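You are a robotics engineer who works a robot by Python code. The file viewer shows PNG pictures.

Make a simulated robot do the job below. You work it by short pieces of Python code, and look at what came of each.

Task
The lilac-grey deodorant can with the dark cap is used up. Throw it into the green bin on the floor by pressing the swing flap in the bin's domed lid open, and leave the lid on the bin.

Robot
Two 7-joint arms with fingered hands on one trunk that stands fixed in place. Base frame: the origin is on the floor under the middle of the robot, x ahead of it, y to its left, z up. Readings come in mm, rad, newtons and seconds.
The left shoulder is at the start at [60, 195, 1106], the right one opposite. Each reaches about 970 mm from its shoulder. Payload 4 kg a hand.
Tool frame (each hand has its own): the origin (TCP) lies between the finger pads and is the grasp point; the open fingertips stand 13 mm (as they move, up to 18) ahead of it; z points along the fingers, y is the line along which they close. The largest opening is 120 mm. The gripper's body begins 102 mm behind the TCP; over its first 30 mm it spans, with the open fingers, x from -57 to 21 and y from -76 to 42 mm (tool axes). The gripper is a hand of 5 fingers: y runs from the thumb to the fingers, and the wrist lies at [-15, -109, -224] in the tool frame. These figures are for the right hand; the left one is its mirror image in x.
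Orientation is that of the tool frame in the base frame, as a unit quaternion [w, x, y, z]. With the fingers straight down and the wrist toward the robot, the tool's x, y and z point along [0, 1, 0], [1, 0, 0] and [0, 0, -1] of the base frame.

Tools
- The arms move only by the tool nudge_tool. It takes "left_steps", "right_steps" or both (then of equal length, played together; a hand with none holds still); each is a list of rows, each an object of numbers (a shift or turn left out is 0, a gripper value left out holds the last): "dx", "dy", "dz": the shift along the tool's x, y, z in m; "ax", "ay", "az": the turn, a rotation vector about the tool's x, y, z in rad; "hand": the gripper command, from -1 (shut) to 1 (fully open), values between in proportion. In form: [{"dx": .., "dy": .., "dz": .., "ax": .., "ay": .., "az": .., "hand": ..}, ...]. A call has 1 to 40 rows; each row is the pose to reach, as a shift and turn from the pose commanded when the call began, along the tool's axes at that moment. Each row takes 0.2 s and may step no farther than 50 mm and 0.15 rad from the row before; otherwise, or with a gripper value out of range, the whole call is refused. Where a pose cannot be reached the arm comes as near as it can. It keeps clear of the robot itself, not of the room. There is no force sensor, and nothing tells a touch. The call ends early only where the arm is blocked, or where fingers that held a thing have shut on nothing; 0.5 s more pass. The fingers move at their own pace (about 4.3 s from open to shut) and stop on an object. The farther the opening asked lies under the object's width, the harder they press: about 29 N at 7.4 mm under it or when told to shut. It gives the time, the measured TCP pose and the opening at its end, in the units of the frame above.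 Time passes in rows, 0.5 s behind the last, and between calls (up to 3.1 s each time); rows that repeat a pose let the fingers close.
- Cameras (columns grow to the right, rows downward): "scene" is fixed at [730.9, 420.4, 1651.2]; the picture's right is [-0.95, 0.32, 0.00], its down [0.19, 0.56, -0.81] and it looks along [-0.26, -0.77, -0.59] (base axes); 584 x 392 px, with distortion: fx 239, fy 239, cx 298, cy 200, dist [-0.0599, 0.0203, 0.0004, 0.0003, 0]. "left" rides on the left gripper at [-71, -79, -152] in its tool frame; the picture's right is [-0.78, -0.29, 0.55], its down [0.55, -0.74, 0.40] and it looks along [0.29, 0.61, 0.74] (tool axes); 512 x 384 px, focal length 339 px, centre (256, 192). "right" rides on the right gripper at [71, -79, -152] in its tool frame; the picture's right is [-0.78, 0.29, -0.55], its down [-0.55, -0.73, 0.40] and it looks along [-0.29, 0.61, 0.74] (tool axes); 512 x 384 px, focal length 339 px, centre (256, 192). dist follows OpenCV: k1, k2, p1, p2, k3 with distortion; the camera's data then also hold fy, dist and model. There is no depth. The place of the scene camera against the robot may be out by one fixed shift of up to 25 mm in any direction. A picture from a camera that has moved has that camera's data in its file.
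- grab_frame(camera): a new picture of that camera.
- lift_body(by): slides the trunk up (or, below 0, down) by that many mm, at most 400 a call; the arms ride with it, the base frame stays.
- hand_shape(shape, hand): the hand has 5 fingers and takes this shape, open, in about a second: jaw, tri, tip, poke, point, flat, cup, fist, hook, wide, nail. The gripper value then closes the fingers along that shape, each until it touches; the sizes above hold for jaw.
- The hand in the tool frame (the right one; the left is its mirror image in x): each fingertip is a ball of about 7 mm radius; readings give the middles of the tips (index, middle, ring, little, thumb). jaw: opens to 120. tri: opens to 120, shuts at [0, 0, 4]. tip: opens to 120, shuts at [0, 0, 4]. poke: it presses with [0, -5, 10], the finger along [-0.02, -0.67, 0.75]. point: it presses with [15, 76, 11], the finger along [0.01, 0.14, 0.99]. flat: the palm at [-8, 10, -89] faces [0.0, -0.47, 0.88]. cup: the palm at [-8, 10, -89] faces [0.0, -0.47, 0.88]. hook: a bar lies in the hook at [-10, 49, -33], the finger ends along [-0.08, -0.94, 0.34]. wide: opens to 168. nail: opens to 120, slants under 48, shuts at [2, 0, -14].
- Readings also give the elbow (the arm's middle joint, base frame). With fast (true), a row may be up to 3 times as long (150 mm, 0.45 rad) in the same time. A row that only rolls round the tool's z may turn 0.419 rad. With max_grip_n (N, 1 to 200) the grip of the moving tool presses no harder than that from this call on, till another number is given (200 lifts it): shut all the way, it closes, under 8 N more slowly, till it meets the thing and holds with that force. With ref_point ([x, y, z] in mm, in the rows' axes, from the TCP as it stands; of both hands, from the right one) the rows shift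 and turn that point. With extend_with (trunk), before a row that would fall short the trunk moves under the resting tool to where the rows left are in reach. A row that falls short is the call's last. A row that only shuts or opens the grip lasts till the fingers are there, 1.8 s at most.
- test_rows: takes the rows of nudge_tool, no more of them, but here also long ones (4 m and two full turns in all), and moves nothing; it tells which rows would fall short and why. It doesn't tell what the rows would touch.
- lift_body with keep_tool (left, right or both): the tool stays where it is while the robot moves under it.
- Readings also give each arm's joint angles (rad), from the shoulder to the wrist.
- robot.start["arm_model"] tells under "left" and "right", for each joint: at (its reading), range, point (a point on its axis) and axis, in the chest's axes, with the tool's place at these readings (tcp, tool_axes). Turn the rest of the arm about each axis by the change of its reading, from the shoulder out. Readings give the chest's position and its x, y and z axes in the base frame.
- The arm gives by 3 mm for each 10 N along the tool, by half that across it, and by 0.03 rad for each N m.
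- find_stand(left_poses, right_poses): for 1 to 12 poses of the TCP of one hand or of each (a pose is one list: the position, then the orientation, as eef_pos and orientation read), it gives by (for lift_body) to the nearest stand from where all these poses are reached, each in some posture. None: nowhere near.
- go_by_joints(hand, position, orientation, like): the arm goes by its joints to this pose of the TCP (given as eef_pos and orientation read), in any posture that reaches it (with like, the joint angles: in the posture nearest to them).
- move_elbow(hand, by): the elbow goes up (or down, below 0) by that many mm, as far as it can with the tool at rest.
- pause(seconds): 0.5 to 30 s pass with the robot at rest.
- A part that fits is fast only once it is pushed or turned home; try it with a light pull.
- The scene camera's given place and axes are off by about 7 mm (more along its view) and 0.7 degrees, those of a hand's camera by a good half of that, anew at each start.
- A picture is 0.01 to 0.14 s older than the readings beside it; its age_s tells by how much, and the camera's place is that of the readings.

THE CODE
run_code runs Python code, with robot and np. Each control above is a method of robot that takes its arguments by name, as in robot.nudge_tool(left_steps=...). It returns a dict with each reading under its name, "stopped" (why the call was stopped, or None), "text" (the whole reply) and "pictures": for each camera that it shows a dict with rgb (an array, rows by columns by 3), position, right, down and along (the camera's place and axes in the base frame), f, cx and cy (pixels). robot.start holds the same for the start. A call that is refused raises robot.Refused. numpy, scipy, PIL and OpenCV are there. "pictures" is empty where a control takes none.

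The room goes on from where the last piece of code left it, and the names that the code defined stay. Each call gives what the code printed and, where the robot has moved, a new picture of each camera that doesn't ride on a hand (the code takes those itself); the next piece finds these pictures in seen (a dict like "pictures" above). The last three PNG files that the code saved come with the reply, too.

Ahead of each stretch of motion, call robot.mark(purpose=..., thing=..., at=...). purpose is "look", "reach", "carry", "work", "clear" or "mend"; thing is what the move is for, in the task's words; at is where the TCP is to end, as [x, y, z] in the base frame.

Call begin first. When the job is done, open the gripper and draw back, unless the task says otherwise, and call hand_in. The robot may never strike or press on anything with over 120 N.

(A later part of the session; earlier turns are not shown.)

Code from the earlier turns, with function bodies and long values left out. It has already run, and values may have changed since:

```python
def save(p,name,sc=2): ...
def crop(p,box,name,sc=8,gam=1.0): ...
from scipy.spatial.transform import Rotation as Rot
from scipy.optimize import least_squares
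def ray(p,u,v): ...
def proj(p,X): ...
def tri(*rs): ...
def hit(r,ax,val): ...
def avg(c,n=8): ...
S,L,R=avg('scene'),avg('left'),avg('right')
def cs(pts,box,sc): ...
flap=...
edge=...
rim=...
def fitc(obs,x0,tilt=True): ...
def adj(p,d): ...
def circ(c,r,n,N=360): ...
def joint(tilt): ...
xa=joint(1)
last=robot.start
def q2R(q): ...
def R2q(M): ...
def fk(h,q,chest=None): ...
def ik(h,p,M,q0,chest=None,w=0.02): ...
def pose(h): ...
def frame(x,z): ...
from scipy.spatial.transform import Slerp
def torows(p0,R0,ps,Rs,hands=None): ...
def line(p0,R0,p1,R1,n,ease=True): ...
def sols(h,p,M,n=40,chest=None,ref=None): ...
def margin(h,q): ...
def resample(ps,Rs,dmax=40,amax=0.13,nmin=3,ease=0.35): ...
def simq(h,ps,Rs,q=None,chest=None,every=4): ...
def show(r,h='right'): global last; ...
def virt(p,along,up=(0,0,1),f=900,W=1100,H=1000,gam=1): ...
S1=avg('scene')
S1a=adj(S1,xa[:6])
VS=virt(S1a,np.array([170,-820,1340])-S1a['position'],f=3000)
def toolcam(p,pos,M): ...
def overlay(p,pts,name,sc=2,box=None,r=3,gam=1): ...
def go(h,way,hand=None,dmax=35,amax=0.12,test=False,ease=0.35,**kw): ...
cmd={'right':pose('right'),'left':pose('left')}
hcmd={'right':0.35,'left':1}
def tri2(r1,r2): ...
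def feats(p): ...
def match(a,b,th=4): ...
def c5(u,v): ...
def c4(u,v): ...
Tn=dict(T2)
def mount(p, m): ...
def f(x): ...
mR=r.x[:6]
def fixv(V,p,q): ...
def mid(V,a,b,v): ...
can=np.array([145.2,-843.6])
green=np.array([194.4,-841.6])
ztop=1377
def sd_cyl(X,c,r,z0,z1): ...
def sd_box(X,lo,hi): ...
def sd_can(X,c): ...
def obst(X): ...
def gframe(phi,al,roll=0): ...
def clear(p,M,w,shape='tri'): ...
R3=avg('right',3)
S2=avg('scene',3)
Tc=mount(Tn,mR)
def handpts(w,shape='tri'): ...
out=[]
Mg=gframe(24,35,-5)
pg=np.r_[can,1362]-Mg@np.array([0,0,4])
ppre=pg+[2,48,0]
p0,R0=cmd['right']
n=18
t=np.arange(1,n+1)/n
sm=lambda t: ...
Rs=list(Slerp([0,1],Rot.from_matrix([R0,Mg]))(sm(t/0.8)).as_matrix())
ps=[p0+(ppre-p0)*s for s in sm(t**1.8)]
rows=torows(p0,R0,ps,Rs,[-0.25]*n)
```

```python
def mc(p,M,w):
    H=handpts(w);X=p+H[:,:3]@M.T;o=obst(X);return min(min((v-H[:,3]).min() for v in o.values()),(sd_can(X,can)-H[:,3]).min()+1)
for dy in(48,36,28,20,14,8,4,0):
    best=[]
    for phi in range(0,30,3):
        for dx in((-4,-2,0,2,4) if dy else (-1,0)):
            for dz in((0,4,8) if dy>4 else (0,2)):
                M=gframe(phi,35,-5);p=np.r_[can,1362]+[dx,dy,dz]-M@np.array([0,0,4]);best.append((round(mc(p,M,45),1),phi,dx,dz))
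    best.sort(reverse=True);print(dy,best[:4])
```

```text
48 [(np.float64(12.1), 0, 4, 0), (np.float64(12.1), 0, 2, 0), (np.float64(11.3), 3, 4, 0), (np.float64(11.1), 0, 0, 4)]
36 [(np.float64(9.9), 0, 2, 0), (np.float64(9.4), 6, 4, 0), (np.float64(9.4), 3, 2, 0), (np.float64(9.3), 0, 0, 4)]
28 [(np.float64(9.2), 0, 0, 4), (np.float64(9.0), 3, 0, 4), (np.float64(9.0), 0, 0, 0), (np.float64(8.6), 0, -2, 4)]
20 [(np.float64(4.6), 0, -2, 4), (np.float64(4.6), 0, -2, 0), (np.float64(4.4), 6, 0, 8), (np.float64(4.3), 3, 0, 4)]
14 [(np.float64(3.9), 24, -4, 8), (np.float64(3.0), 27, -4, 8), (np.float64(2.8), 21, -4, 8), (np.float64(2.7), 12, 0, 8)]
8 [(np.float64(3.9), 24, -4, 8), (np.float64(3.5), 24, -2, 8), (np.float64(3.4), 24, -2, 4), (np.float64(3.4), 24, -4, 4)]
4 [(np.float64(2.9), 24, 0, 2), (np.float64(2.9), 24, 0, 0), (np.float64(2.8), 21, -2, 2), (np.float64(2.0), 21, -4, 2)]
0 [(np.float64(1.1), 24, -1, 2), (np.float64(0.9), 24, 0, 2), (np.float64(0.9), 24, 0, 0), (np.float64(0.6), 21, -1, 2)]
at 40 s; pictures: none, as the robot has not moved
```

```python
def gp(dy,phi,dx,dz):
    M=gframe(phi,35,-5);return np.r_[can,ztop-15]+[dx,dy,dz]-M@np.array([0,0,4]),M
ppre,Mpre=gp(42,6,4,3)
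p0,R0=cmd['right'];n=16;t=np.arange(1,n+1)/n
Rs=list(Slerp([0,1],Rot.from_matrix([R0,Mpre]))(sm(t/0.85)).as_matrix());ps=[p0+(ppre-p0)*s for s in sm(t**1.7)]
print([round(mc(p,M,max(45,120-26*0.2*i))) for i,(p,M) in enumerate(zip(ps,Rs))])
robot.mark(purpose='reach',thing='lilac-grey deodorant can',at=[float(v) for v in ppre])
show(robot.nudge_tool(right_steps=torows(p0,R0,ps,Rs,[-0.24]*n)));cmd['right']=(ppre,Mpre);hcmd['right']=-0.24
print(ppre,R2q(Mpre),last['right_fingertips'])
R4=avg('right',4);st4=last;save(R4,'right.png',2)
R4c=mount(R4,mR)
overlay(R4c,np.vstack([circ(np.r_[can,ztop-2],17.3,[0,0,1],30),circ(np.r_[green,ztop-2],17.3,[0,0,1],30),circ(np.r_[can,1334.4],22.5,[0,0,1],30),[[59.9,-808.4,1375.4]],[pose('right')[0]+pose('right')[1]@np.array(t) for t in last['right_fingertips']]]),'a.png',4,(90,130,370,384),2)
```

```text
[46, 47, 47, 47, 45, 43, 39, 34, 30, 25, 21, 16, 12, 10, 8, 8]
stopped None t 44.3
right [150.6, -799.4, 1367.2] [0.325, 0.686, -0.564, 0.326] open 44.6 q [0.709, -0.19, -0.209, 1.316, 1.812, -1.299, -0.768] elb [31.0, -302.9, 1445.7]
chest [-3.5, -4.6, 1107.9]
[ 148.858 -798.341 1367.294] [0.3236438807940441, 0.6844393646115396, -0.5642082721351, 0.3293424057862084] [[8.8, 29.3, 3.8], [-8.8, 29.4, 5.4], [-24.1, -9.6, -66.4], [-36.9, -11.6, -72.9], [0.0, -30.9, 3.7]]
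at 45 s; pictures: scene, right.png, a.png
```

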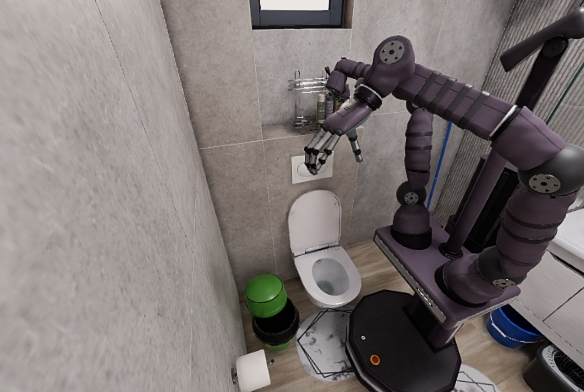

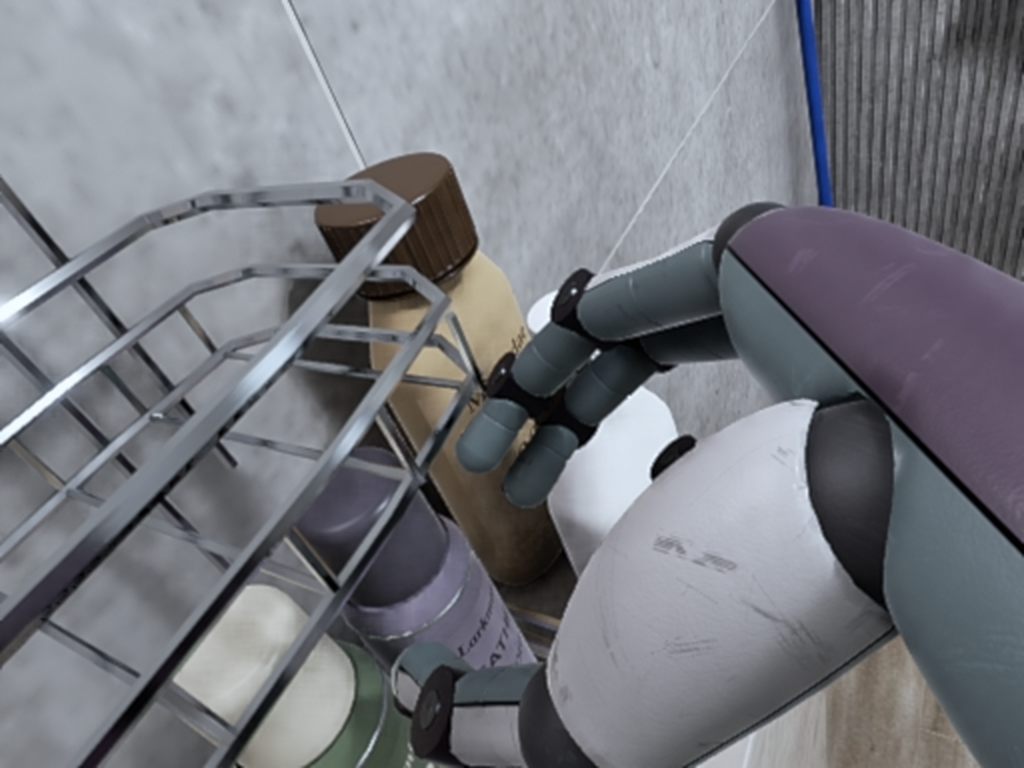

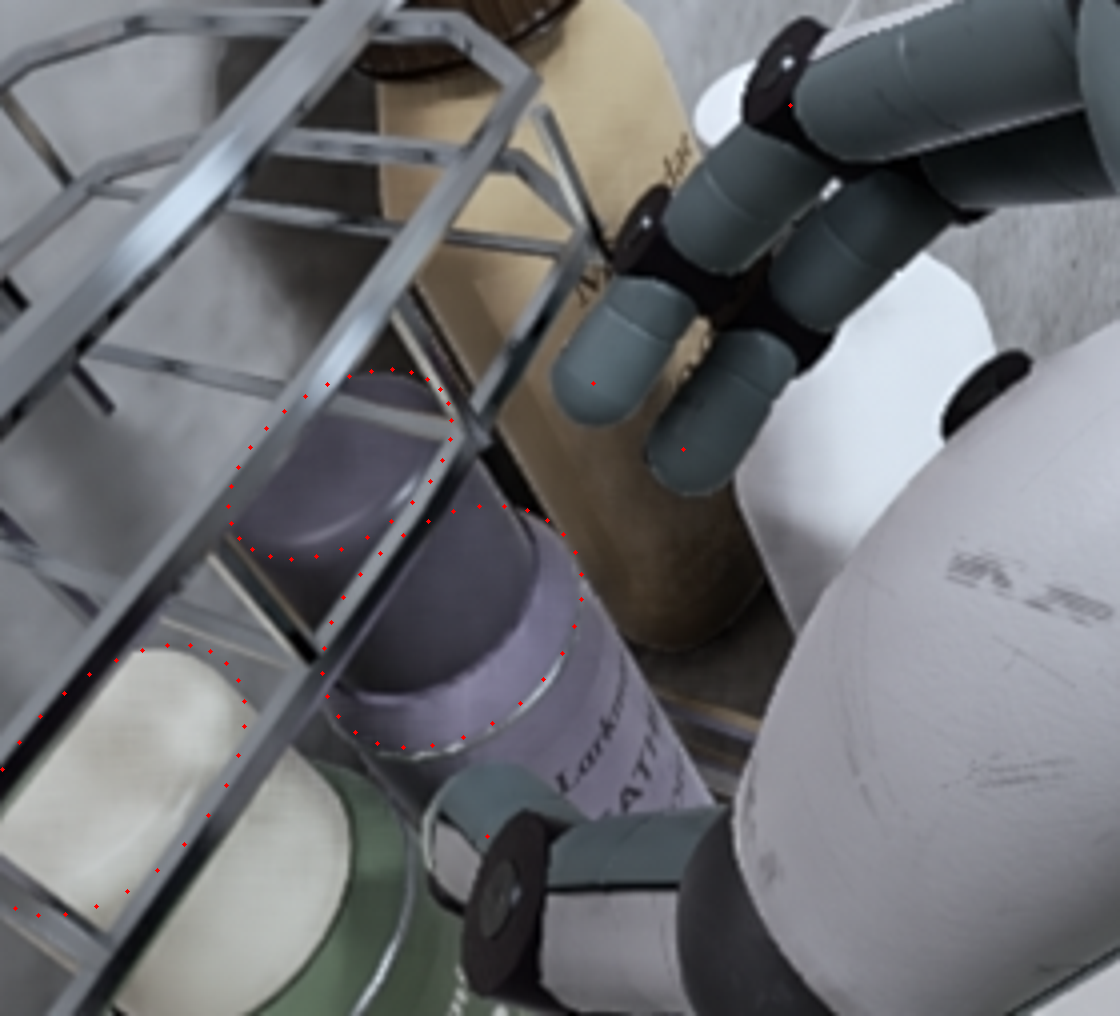

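```python
way=[gp(28,8,-0.5,5),gp(20,12,-1,7),gp(14,19,-2.5,7),gp(8,23,-2.5,5),gp(0,24,-1.3,1)]
robot.mark(purpose='reach',thing='lilac-grey deodorant can',at=[float(v) for v in way[-1][0]])
go('right',way,dmax=7,amax=0.055)
def look(name='a.png',box=(90,130,370,384)):
    p=avg('right',3);pc=mount(p,mR)
    overlay(pc,np.vstack([circ(np.r_[can,ztop-2],17.3,[0,0,1],30),circ(np.r_[green,ztop-2],17.3,[0,0,1],30),circ(np.r_[can,1334.4],22.5,[0,0,1],30),circ([59.9,-808.4,1375.4],12.5,[0,0,1],20),circ([39.9,-884.2,1415.4],27,[0,0,1],30),[pose('right')[0]+pose('right')[1]@np.array(t) for t in last['right_fingertips']]]),name,4,box,2)
    save(p,'right.png',2);return pc
print(way[-1][0]);R5c=look()
S2=avg('scene',4);crop(S2,(285,55,375,140),'b.png',10)
```

```text
stopped None t 47.6
right [142.6, -842.1, 1365.8] [0.27, 0.765, -0.449, 0.374] open 44.6 q [0.672, -0.246, -0.449, 1.342, 2.026, -0.853, -1.072] elb [8.2, -297.5, 1443.0]
chest [-4.2, -5.2, 1108.3]
[ 142.567 -840.607 1365.294]
at 49 s; pictures: scene, a.png, right.png, b.png
```

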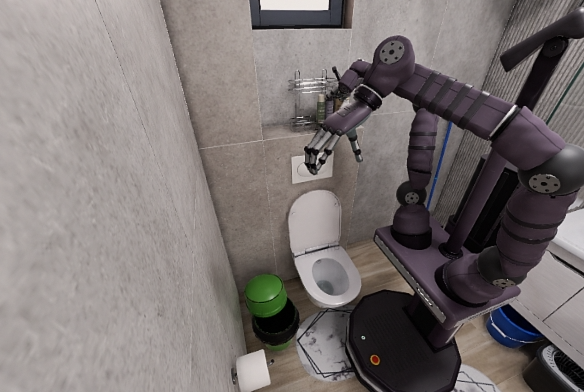

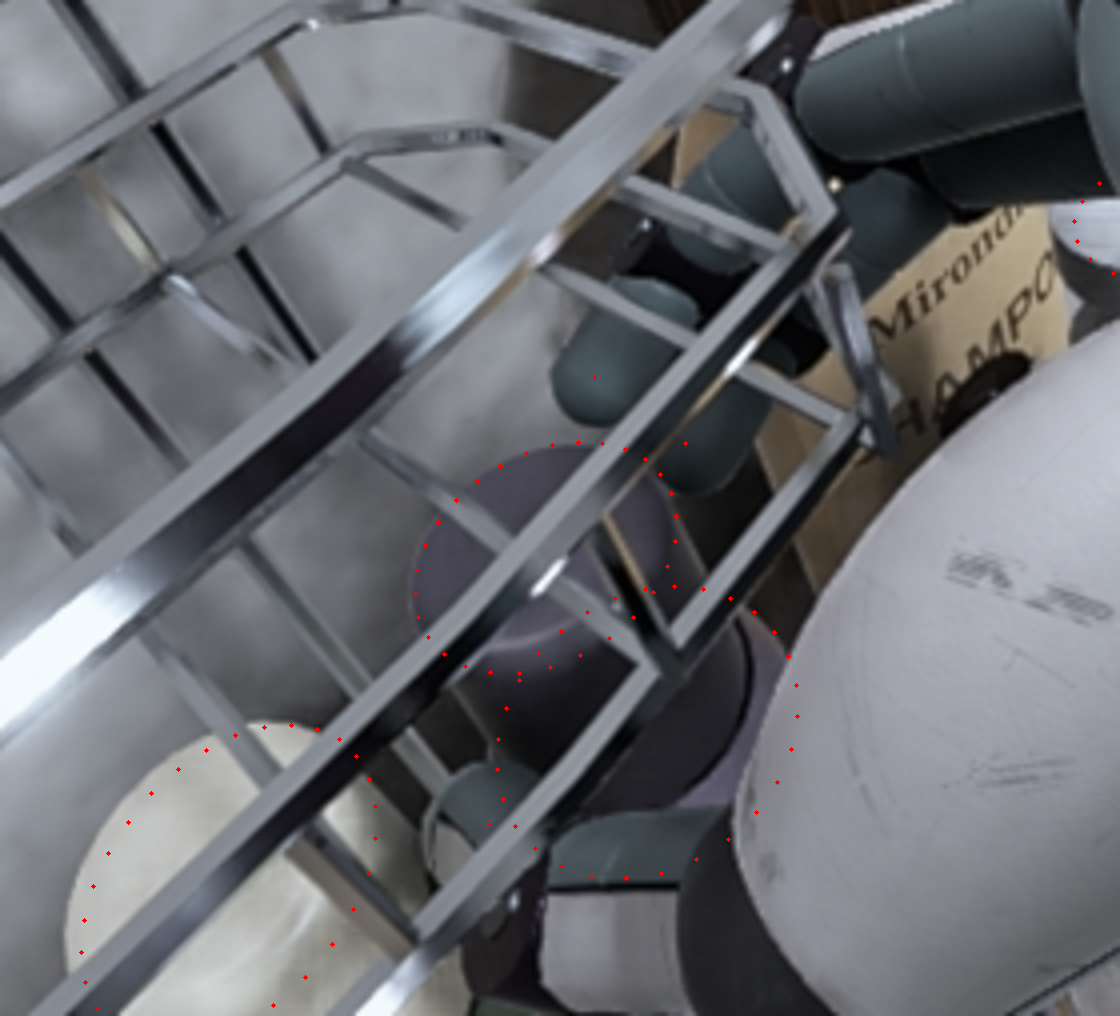

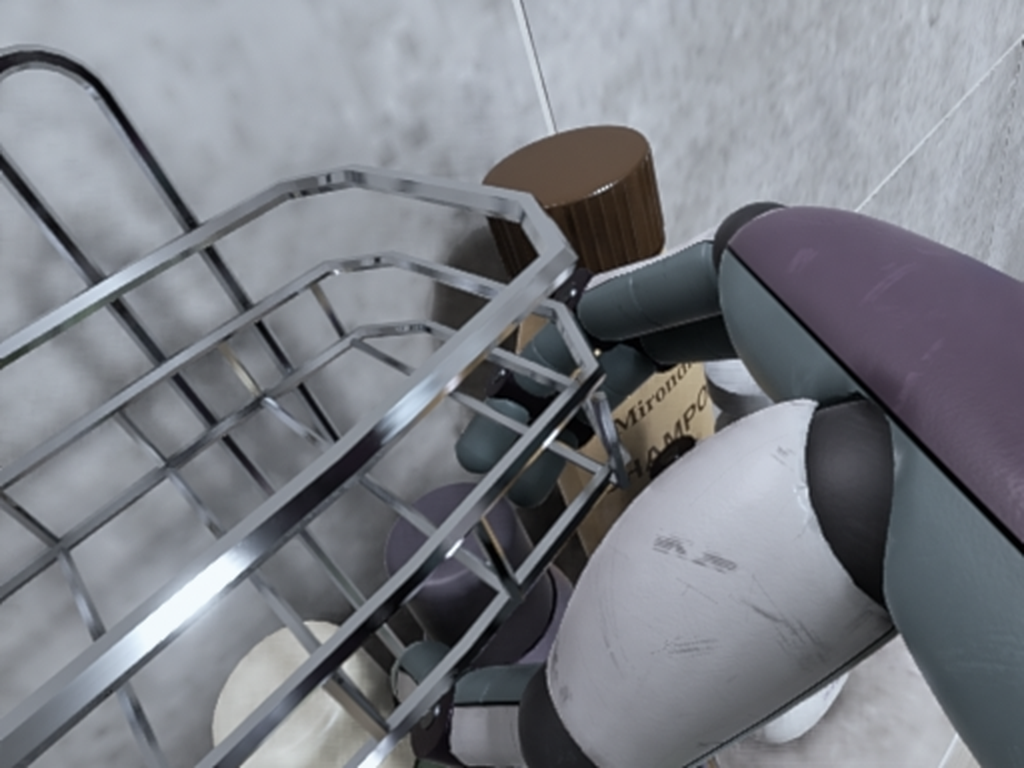

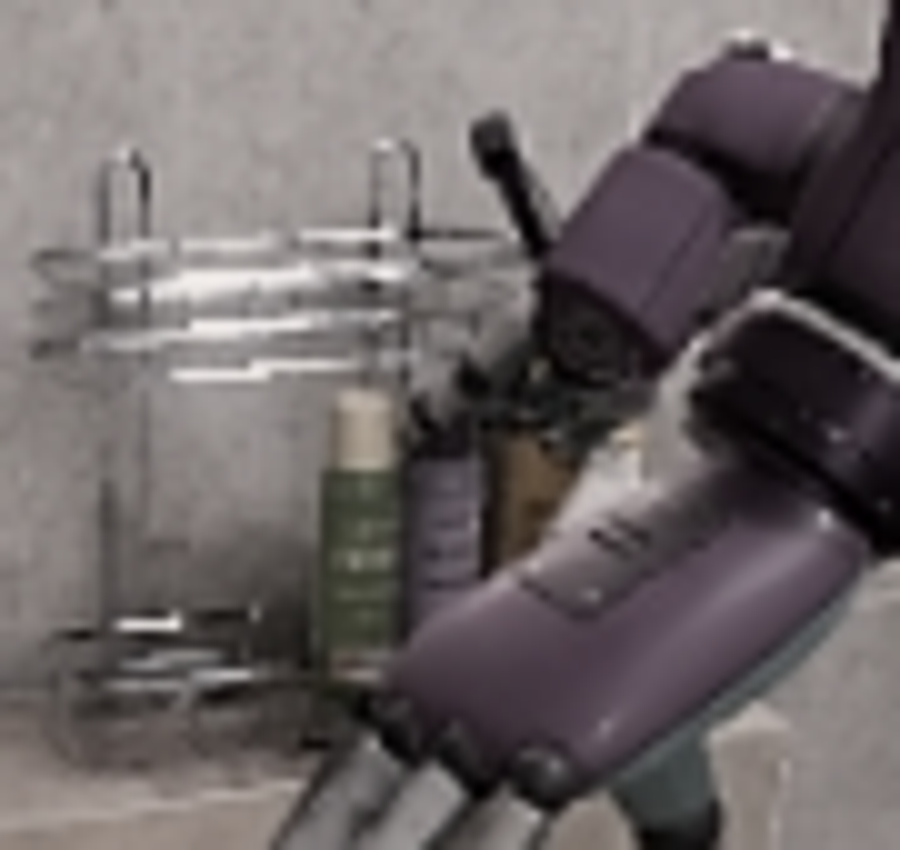

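```python
show(robot.nudge_tool(right_steps=[{'hand':-1}],max_grip_n=22));hcmd['right']=-1
print(last['right_fingertips']);R6c=look()
pG,MG=pose('right');cG=cmd['right']
B=np.r_[can,1210.]
canpts=np.vstack([circ(np.r_[can,z],22.5,[0,0,1],16) for z in np.linspace(1210,1336,22)]+[circ(np.r_[can,z],17.3,[0,0,1],16) for z in (1350,1365,1377)])
def outT(th,h,dy,dx=0):
    Rx=Rot.from_rotvec([-np.radians(th),0,0]).as_matrix();return Rx,B+[dx,dy,h]-Rx@B
def oc(*a):
    Rx,t=outT(*a);X=canpts@Rx.T+t;c=clear(Rx@pG+t,Rx@MG,34);c.pop('can')
    return (Rx@pG+t).round(),{k:round(float(v.min()),1) for k,v in obst(X).items() if k in('green','upper','rail','lot')},c
for a in[(0,0,0),(1,6,1),(4,11,2),(8,15,3),(13,18,3),(18,20,3),(23,24,4),(25,34,8),(25,50,15),(23,62,35),(18,66,70),(10,66,110)]: print(a,*oc(*a))
```

```text
stopped None t 54.0
right [142.4, -842.0, 1365.5] [0.27, 0.765, -0.449, 0.374] open 26.0 q [0.672, -0.248, -0.449, 1.344, 2.026, -0.855, -1.072] elb [8.2, -297.5, 1443.0]
chest [-4.2, -5.2, 1108.3]
[[8.3, 20.6, 3.6], [-7.2, 19.8, 5.0], [-23.4, -8.2, -74.6], [-36.6, -8.9, -81.2], [0.8, -22.7, 4.2]]
(0, 0, 0) [ 142. -842. 1366.] {'green': 4.7, 'lot': 33.1, 'upper': 25.0, 'rail': 23.1} {'green': 5.5, 'lot': -0.0, 'sham': 5.2, 'upper': 3.1, 'rail': 98.9, 'ledge': 147.4}
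(1, 6, 1) [ 142. -838. 1371.] {'green': 4.4, 'lot': 32.9, 'upper': 18.7, 'rail': 21.5} {'green': 6.7, 'lot': 3.3, 'sham': 9.7, 'upper': 1.3, 'rail': 104.0, 'ledge': 152.9}
(4, 11, 2) [ 142. -829. 1376.] {'green': 4.3, 'lot': 32.4, 'upper': 13.2, 'rail': 18.8} {'green': 10.8, 'lot': 8.1, 'sham': 17.9, 'upper': 1.6, 'rail': 106.6, 'ledge': 154.8}
(8, 15, 3) [ 142. -817. 1379.] {'green': 4.3, 'lot': 31.8, 'upper': 9.3, 'rail': 16.0} {'green': 18.2, 'lot': 8.2, 'sham': 27.8, 'upper': -1.0, 'rail': 107.7, 'ledge': 154.1}
(13, 18, 3) [ 142. -804. 1379.] {'green': 4.3, 'lot': 31.8, 'upper': 7.5, 'rail': 13.5} {'green': 28.3, 'lot': 8.9, 'sham': 39.3, 'upper': -2.5, 'rail': 107.3, 'ledge': 150.2}
(18, 20, 3) [ 142. -791. 1377.] {'green': 4.3, 'lot': 31.8, 'upper': 7.9, 'rail': 10.9} {'green': 39.1, 'lot': 10.7, 'sham': 51.1, 'upper': -1.9, 'rail': 106.0, 'ledge': 143.8}
(23, 24, 4) [ 142. -777. 1377.] {'green': 4.3, 'lot': 31.8, 'upper': 8.3, 'rail': 8.7} {'green': 50.9, 'lot': 9.5, 'sham': 64.1, 'upper': 0.2, 'rail': 107.3, 'ledge': 139.3}
(25, 34, 8) [ 142. -768. 1384.] {'green': 4.6, 'lot': 31.8, 'upper': 12.6, 'rail': 7.8} {'green': 59.0, 'lot': 17.6, 'sham': 74.0, 'upper': 4.5, 'rail': 116.7, 'ledge': 146.5}
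(25, 50, 15) [ 142. -761. 1400.] {'green': 6.4, 'lot': 31.8, 'upper': 11.5, 'rail': 8.2} {'green': 67.2, 'lot': 32.5, 'sham': 84.9, 'upper': 10.7, 'rail': 133.9, 'ledge': 163.6}
(23, 62, 35) [ 142. -746. 1415.] {'green': 14.9, 'lot': 31.8, 'upper': 14.4, 'rail': 11.4} {'green': 85.0, 'lot': 47.8, 'sham': 103.7, 'upper': 25.3, 'rail': 154.6, 'ledge': 182.5}
(18, 66, 70) [ 142. -724. 1423.] {'green': 39.7, 'lot': 34.8, 'upper': 35.4, 'rail': 27.9} {'green': 109.0, 'lot': 62.1, 'sham': 125.2, 'upper': 46.6, 'rail': 168.3, 'ledge': 201.4}
(10, 66, 110) [ 142. -705. 1429.] {'green': 74.5, 'lot': 56.2, 'upper': 58.4, 'rail': 46.3} {'green': 127.9, 'lot': 75.5, 'sham': 143.0, 'upper': 64.1, 'rail': 179.3, 'ledge': 214.5}
at 54 s; pictures: scene, a.png, right.png
```

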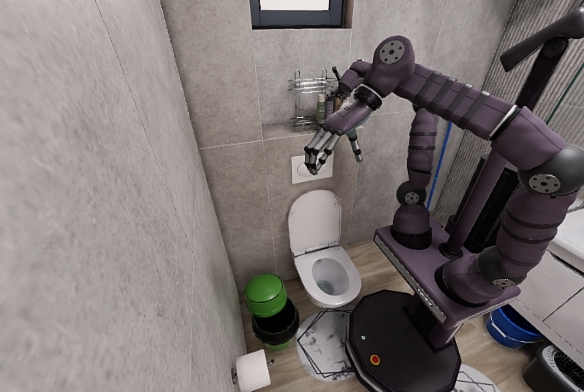

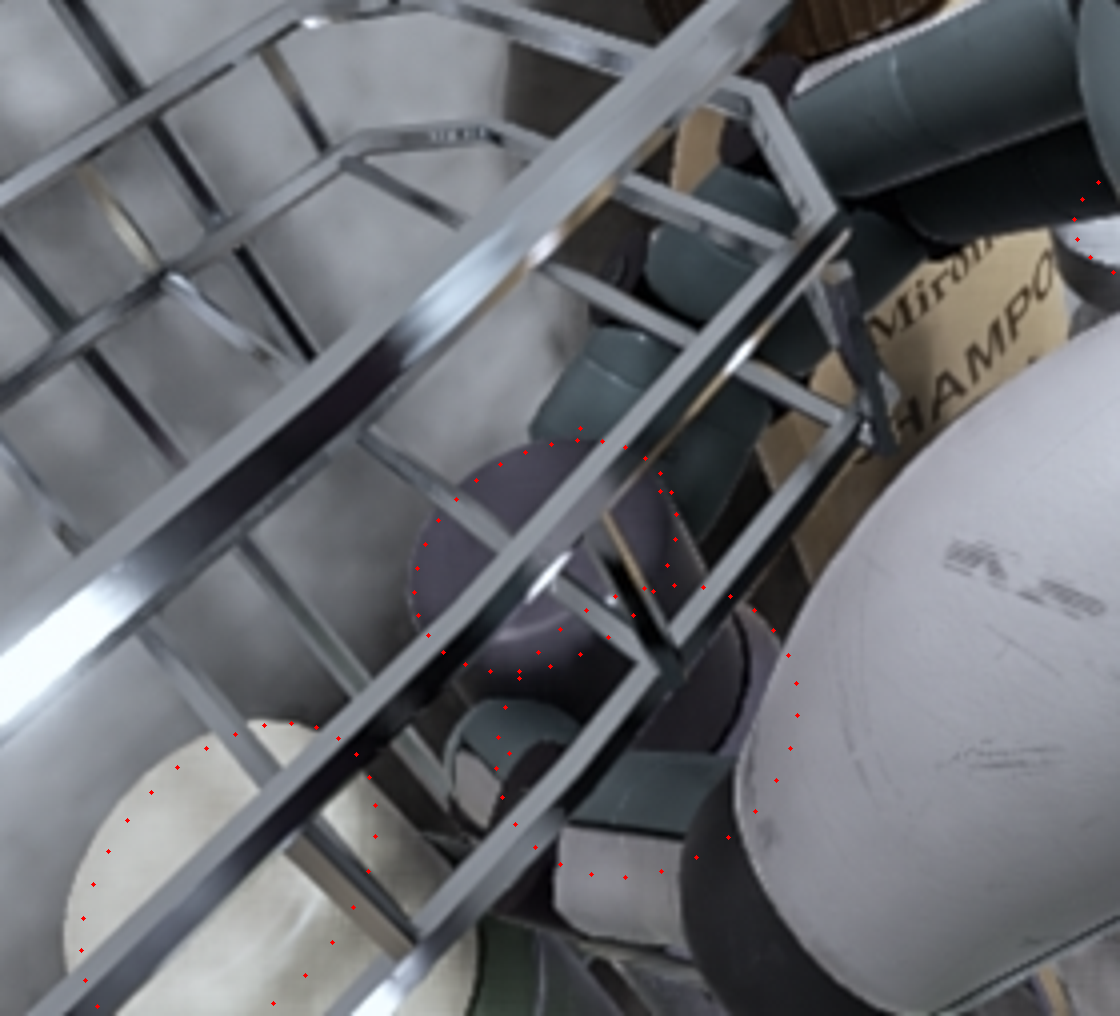

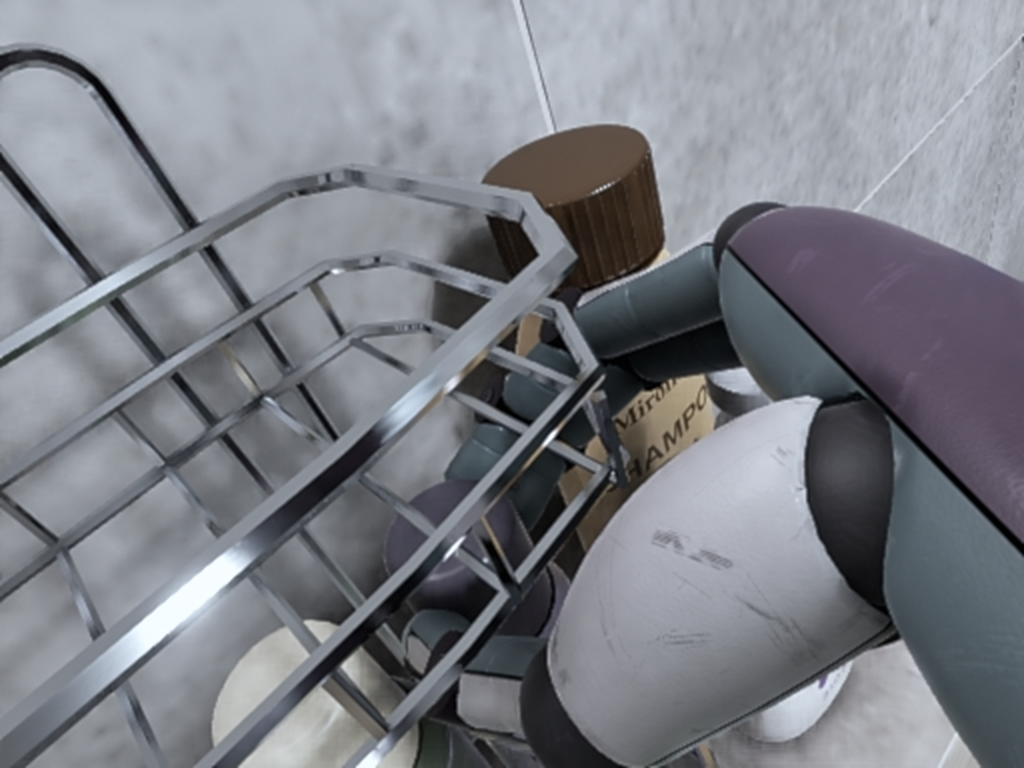

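```python
way=[]
for a in[(1,5,1),(4,9,2),(8,11,3),(13,14,3),(18,17,3),(23,22,3),(25,34,7),(25,51,14),(23,64,35),(18,68,70),(10,68,115)]:
    Rx,t=outT(*a);way.append((Rx@cG[0]+t,Rx@cG[1]))
p0,R0=cmd['right']
ps1,Rs1=resample([p0]+[w[0] for w in way],[R0]+[w[1] for w in way],10,0.06)
rows=torows(p0,R0,ps1,Rs1);tx=robot.test_rows(right_steps=rows)['text'];print(len(rows),tx)
if 'every row' in tx:
    robot.mark(purpose='carry',thing='lilac-grey deodorant can',at=[float(v) for v in way[-1][0]])
    go('right',way,dmax=10,amax=0.06);print(last['right_fingertips'])
    R7c=look()
    S2=avg('scene',4);crop(S2,(285,55,375,140),'b.png',10)
```

```text
21 every row is in reach
right fingertips at the last pose, as now bent (base frame): [[129.0, -715.0, 1440.0], [125.0, -709.0, 1424.0], [116.0, -623.0, 1442.0], [109.0, -614.0, 1432.0], [165.0, -693.0, 1426.0]]
stopped None t 62.4
right [144.7, -698.9, 1431.5] [0.334, 0.739, -0.414, 0.414] open 25.5 q [0.784, -0.607, -0.037, 1.679, 1.754, -1.047, -0.845] elb [-61.0, -190.3, 1440.7]
chest [-4.7, -4.4, 1108.4]
[[8.7, 20.5, 3.6], [-7.2, 19.8, 5.0], [-24.2, -5.5, -77.9], [-38.4, -5.8, -84.0], [1.3, -21.9, 4.0]]
at 64 s; pictures: scene, a.png, right.png, b.png
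```

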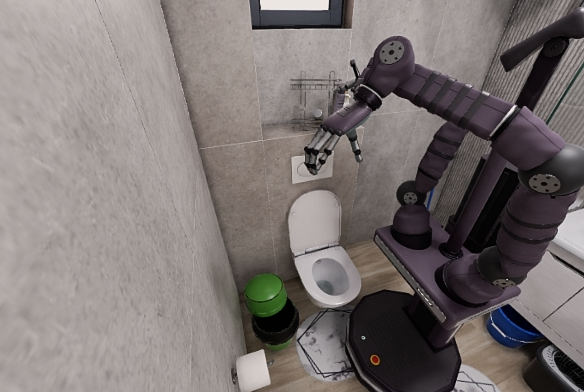

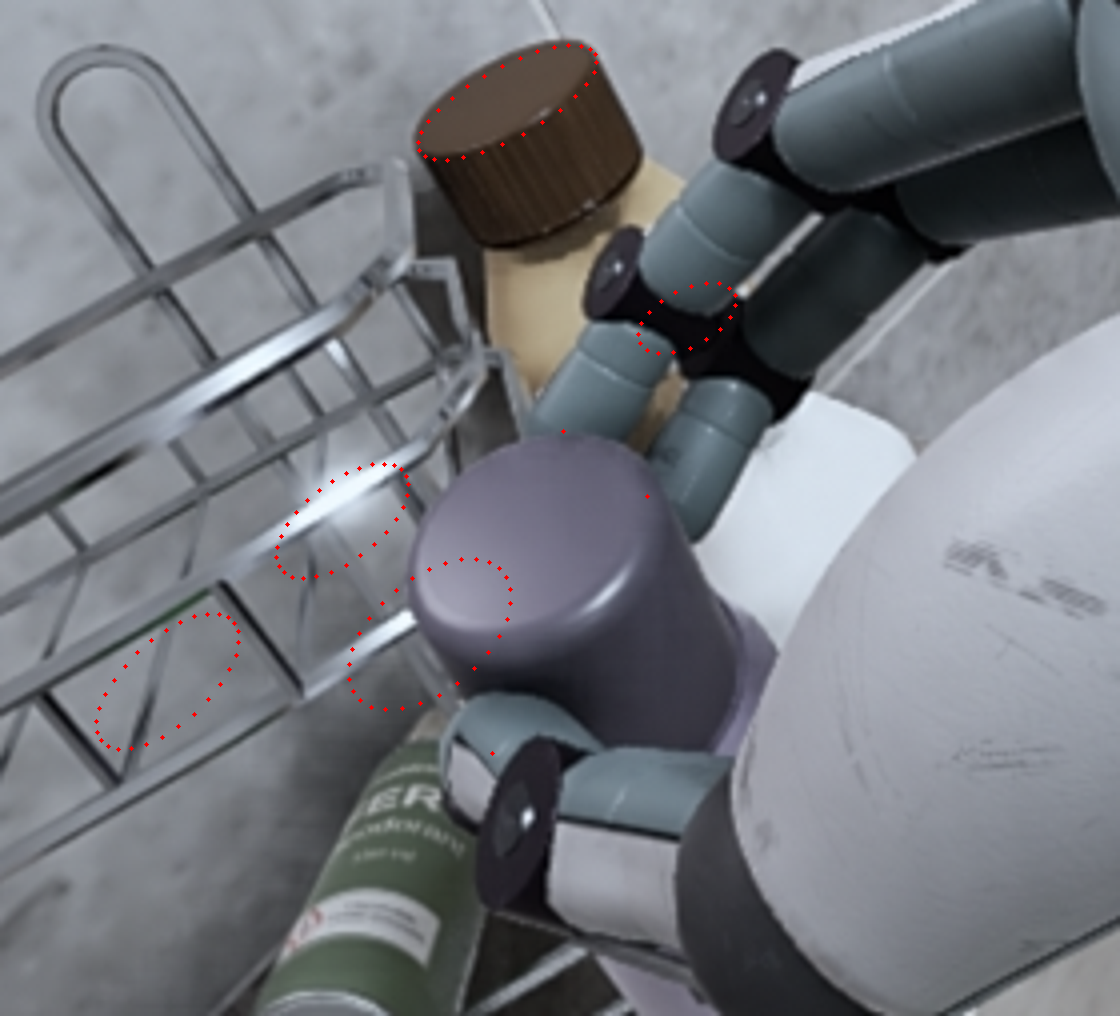

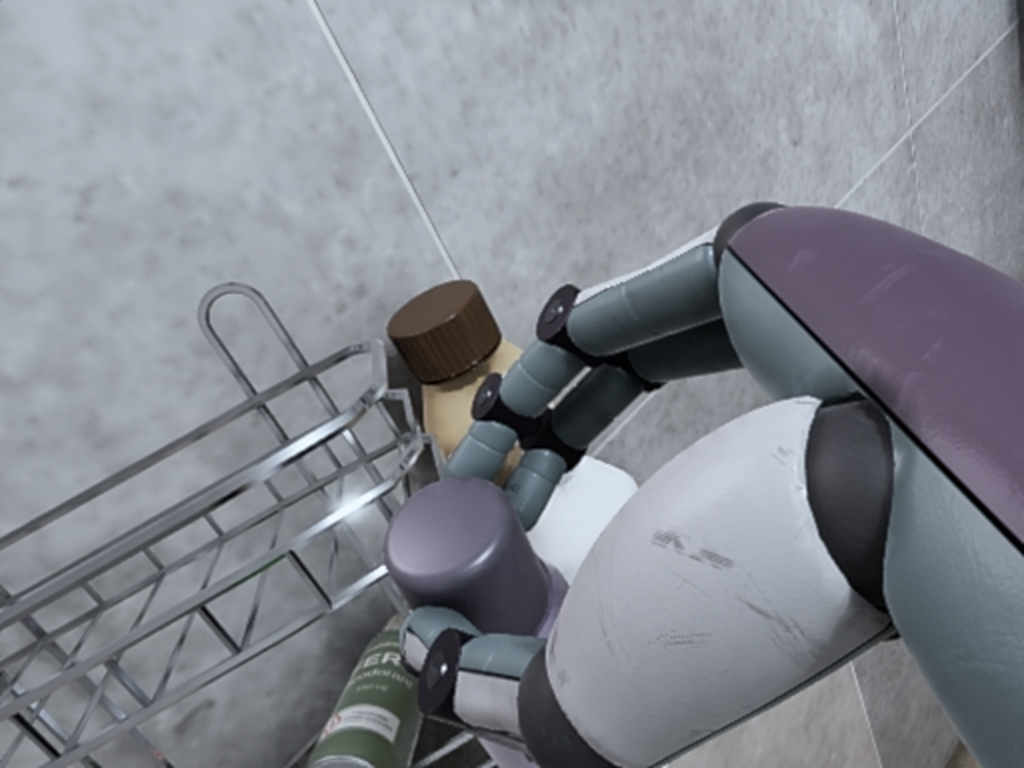

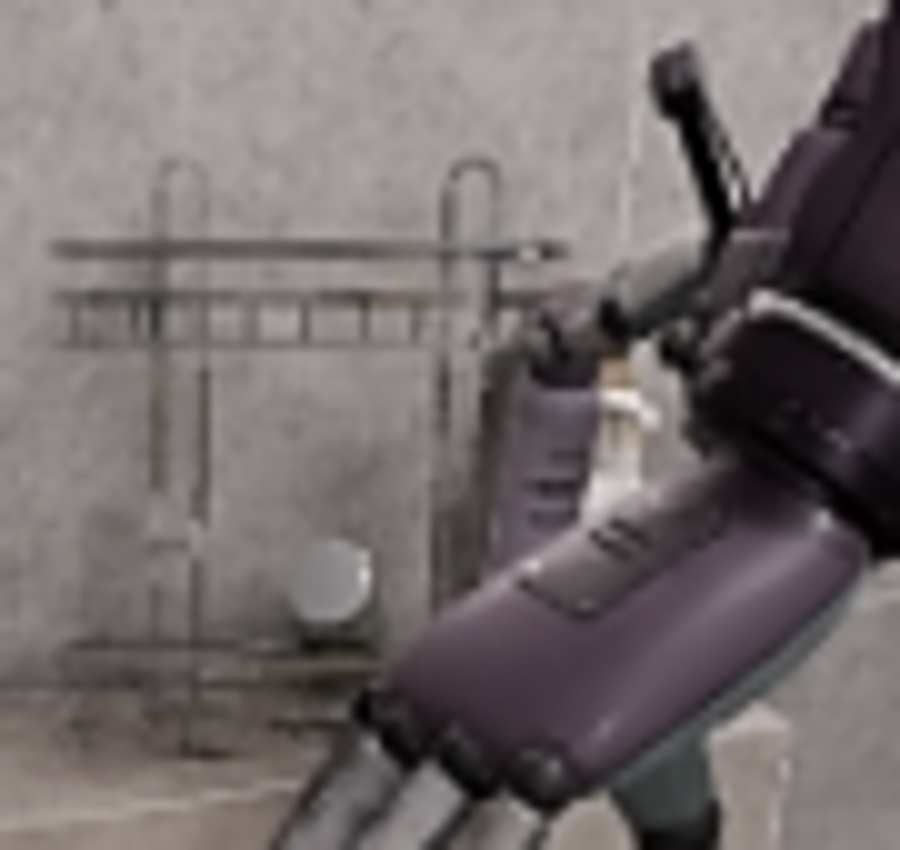

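```python
S3=avg('scene',8);S3a=adj(S3,xa[:6])
VS3=virt(S3a,np.array([220,-820,1340])-S3a['position'],f=3000);save(VS3,'a.png',1)
V7=virt(R7c,[0,-1,-0.6],f=700,W=1400,H=1200);save(V7,'b.png',1);print(V7['position'])
a=np.hstack([S['rgb'][260:370,225:325],S1['rgb'][260:370,225:325],S3['rgb'][260:370,225:325]])
crop({'rgb':a},(0,0,300,110),'c.png',6,0.6)
```

```text
[ 178.16  -563.873 1544.292]
at 68 s; pictures: a.png, b.png, c.png
```

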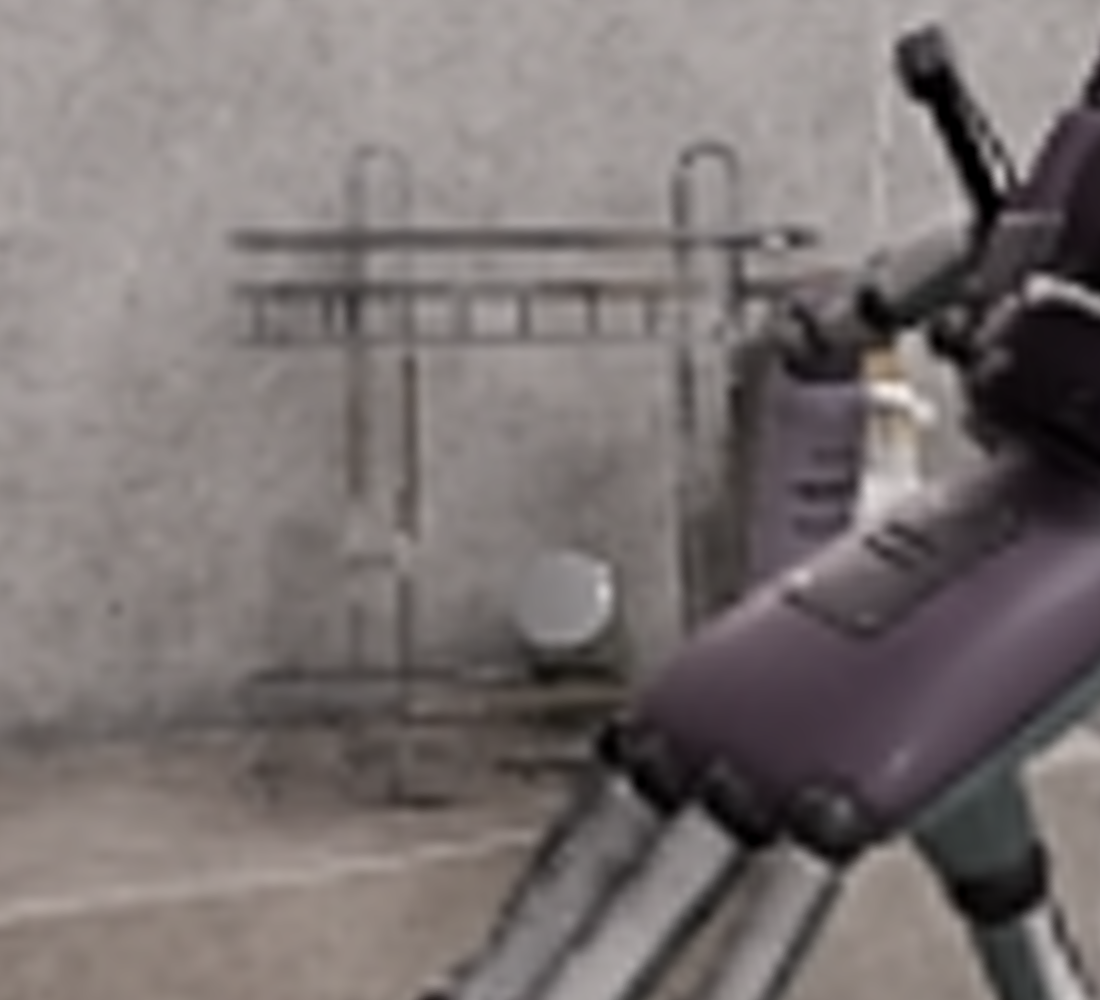

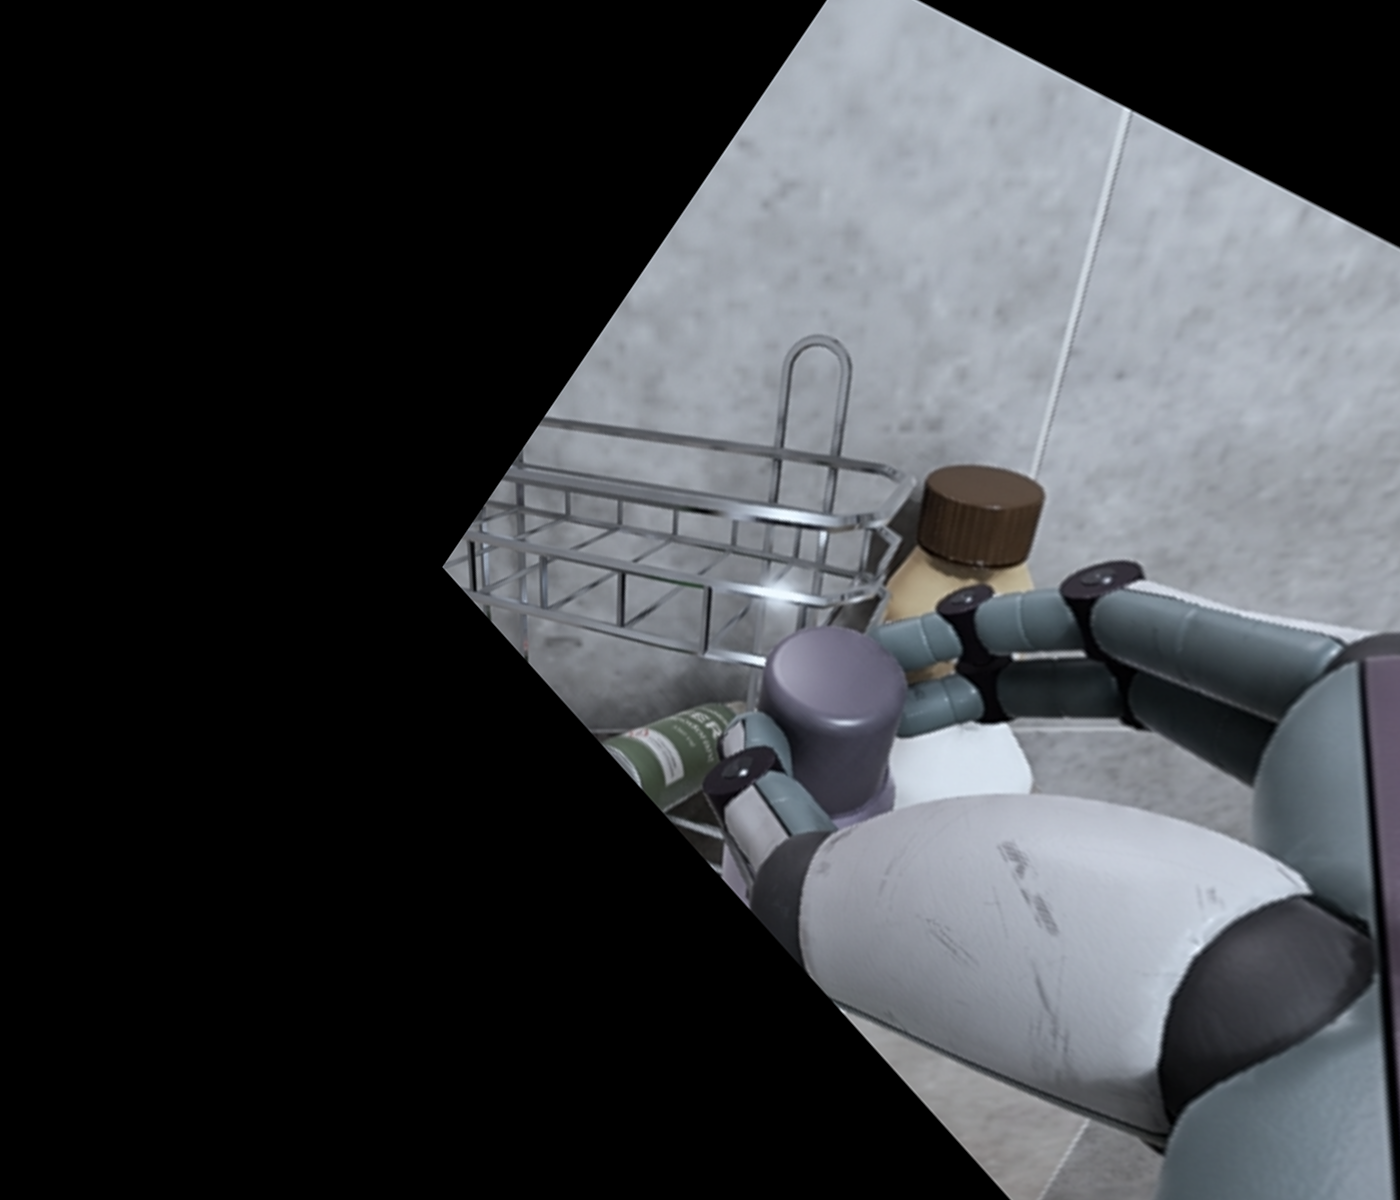

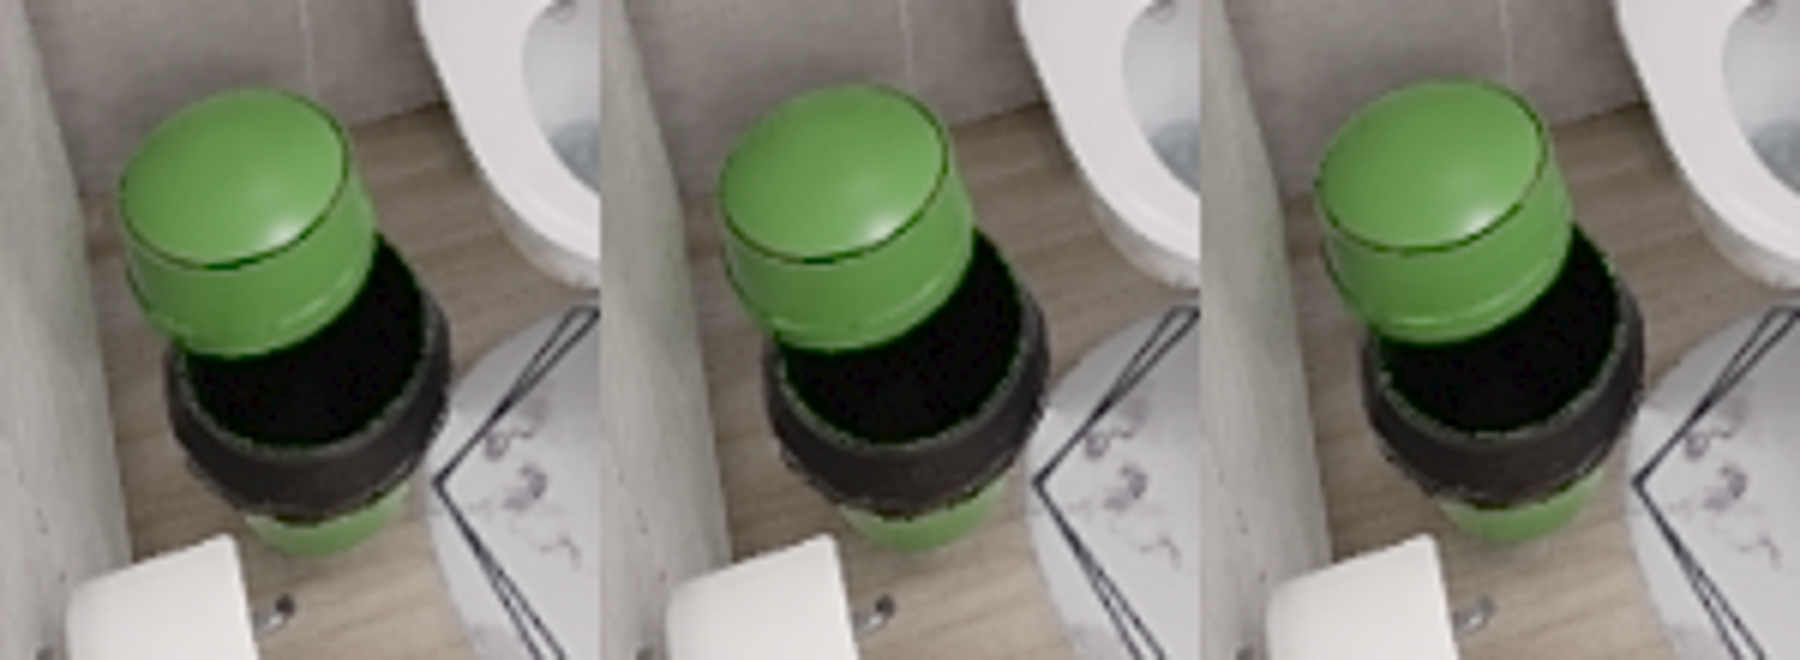

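```python
print('rack change 64->68 s',np.abs(S2['rgb'][100:125,305:330].astype(int)-S3['rgb'][100:125,305:330]).max())
def raw(V,pa,uv):
    o,d=ray(V,*uv);return proj(pa,o+1000*d)[0]
known=[([145.3,-843.6,1376.8],(592,400)),([194.5,-842,1377.2],(497,403)),([39.9,-884.2,1415.4],(745,290)),([59.9,-808.4,1375.4],(787,398))]
known=[(np.array(X),raw(VS,S1a,uv),0.5) for X,uv in known]
pl,Ml=np.array(robot.start['left_eef_pos']),q2R(robot.start['left_orientation'])
known.append((pl+Ml@np.array([-0.4,-67.1,2.3]),np.array([1079/3,477/3]),1.0))
def sh(o): return [(p,[(u+0.5,v+0.5) for u,v in pts]) for p,pts in o]
def joint2(tilt):
    def f(x):
        cam={id(S):adj(S,x[0:6]),id(R):adj(mount(R,mR),x[6:12]),id(L):adj(L,x[12:18])}
        res=list(x[0:3]/14)+list(x[3:6]/0.01)+list(x[6:9]/1.5)+list(x[9:12]/0.003)+list(x[12:15]/4)+list(x[15:18]/0.006)
        for X,uv,s in known: res+=list((proj(cam[id(S)],X)[0]-uv)/s)
        res+=list((hit(ray(cam[id(R)],398/2,532/2),2,0)-hit(ray(cam[id(S)],715/3,877/3),2,0))[:2]*0)
        for i,obs in enumerate([flap,edge,rim]):
            y=x[18+6*i:24+6*i];c=y[:3];n=np.array([y[4],y[5],1.]);n/=np.linalg.norm(n)
            res+=list(y[4:6]/(tilt if i<2 else 0.005))
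            for p,pts in sh(obs):
                for u,v in pts:
                    o,d=ray(cam[id(p)],u,v); res.append((np.linalg.norm(o+d*((c-o)@n)/(d@n)-c)-y[3])/2.5)
        res+=list((x[22:24]-x[28:30])/0.02)
        return res
    x0=np.r_[np.zeros(18),668,-448,386,111,0,0,661,-432,285,127,0,0,642,-330,301,127,0,0]
    r=least_squares(f,x0,x_scale='jac'); print(r.cost); print(r.x.reshape(-1,6)); return r.x
xc=joint2(1);Sc=adj(S,xc[:6]);Rc=adj(mount(R,mR),xc[6:12]);Lc=adj(L,xc[12:18])
print('corner',hit(ray(Rc,398/2,532/2),2,0),hit(ray(Sc,715/3,877/3),2,0),'wall',hit(ray(Rc,137/2,387/2),2,0),hit(ray(Lc,812/2,525/2),2,0))
print('roll',tri(ray(Lc,656/2,533/2),ray(Rc,64/2,189/2)),'roll post',tri(ray(Rc,95/2,170/2),ray(Lc,642/2,490/2),ray(Sc,760/3,1115/3)))
for z in(400,430): print('toilet',[hit(ray(Rc,u/2,v/2),2,z) for u,v in[(150,592),(330,665),(30,650)]],[hit(ray(Sc,u/3,v/3),2,z) for u,v in[(1000,912),(925,880),(885,775)]])
```

```text
rack change 64->68 s 9
23.69763305184207
[[  11.912   -1.838    3.423   -0.015   -0.005    0.006]
 [   0.052    0.074   -0.266   -0.       0.      -0.001]
 [  -0.76     1.345   -2.303    0.005    0.004    0.003]
 [ 681.554 -464.844  386.386  113.885    0.039   -0.154]
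 [ 675.243 -442.4    286.355  128.638    0.043   -0.149]
 [ 649.101 -331.092  305.917  121.667   -0.001   -0.001]]
corner [ 891.9 -739.8   -0. ] [ 860.6 -765.7    0. ] wall [876.6 -41.5   0. ] [878.4 -46.1   0. ]
roll (array([724.6,  70.7, 751.6]), [0.7, 0.7]) roll post (array([800. ,  75.1, 717. ]), [4.1, 4.2, 0.4])
toilet [array([ 428.3, -297.8,  400. ]), array([ 449.2, -604.6,  400. ]), array([ 298. , -208.7,  400. ])] [array([ 330.5, -232.6,  400. ]), array([ 440.6, -342.3,  400. ]), array([ 433.7, -621.3,  400. ])]
toilet [array([ 422.1, -296.7,  430. ]), array([ 442.4, -595.7,  430. ]), array([ 295.1, -209.9,  430. ])] [array([ 340.4, -217.1,  430. ]), array([ 447.8, -324.1,  430. ]), array([ 441.1, -596.4,  430. ])]
at 68 s; pictures: none, as the robot has not moved
```

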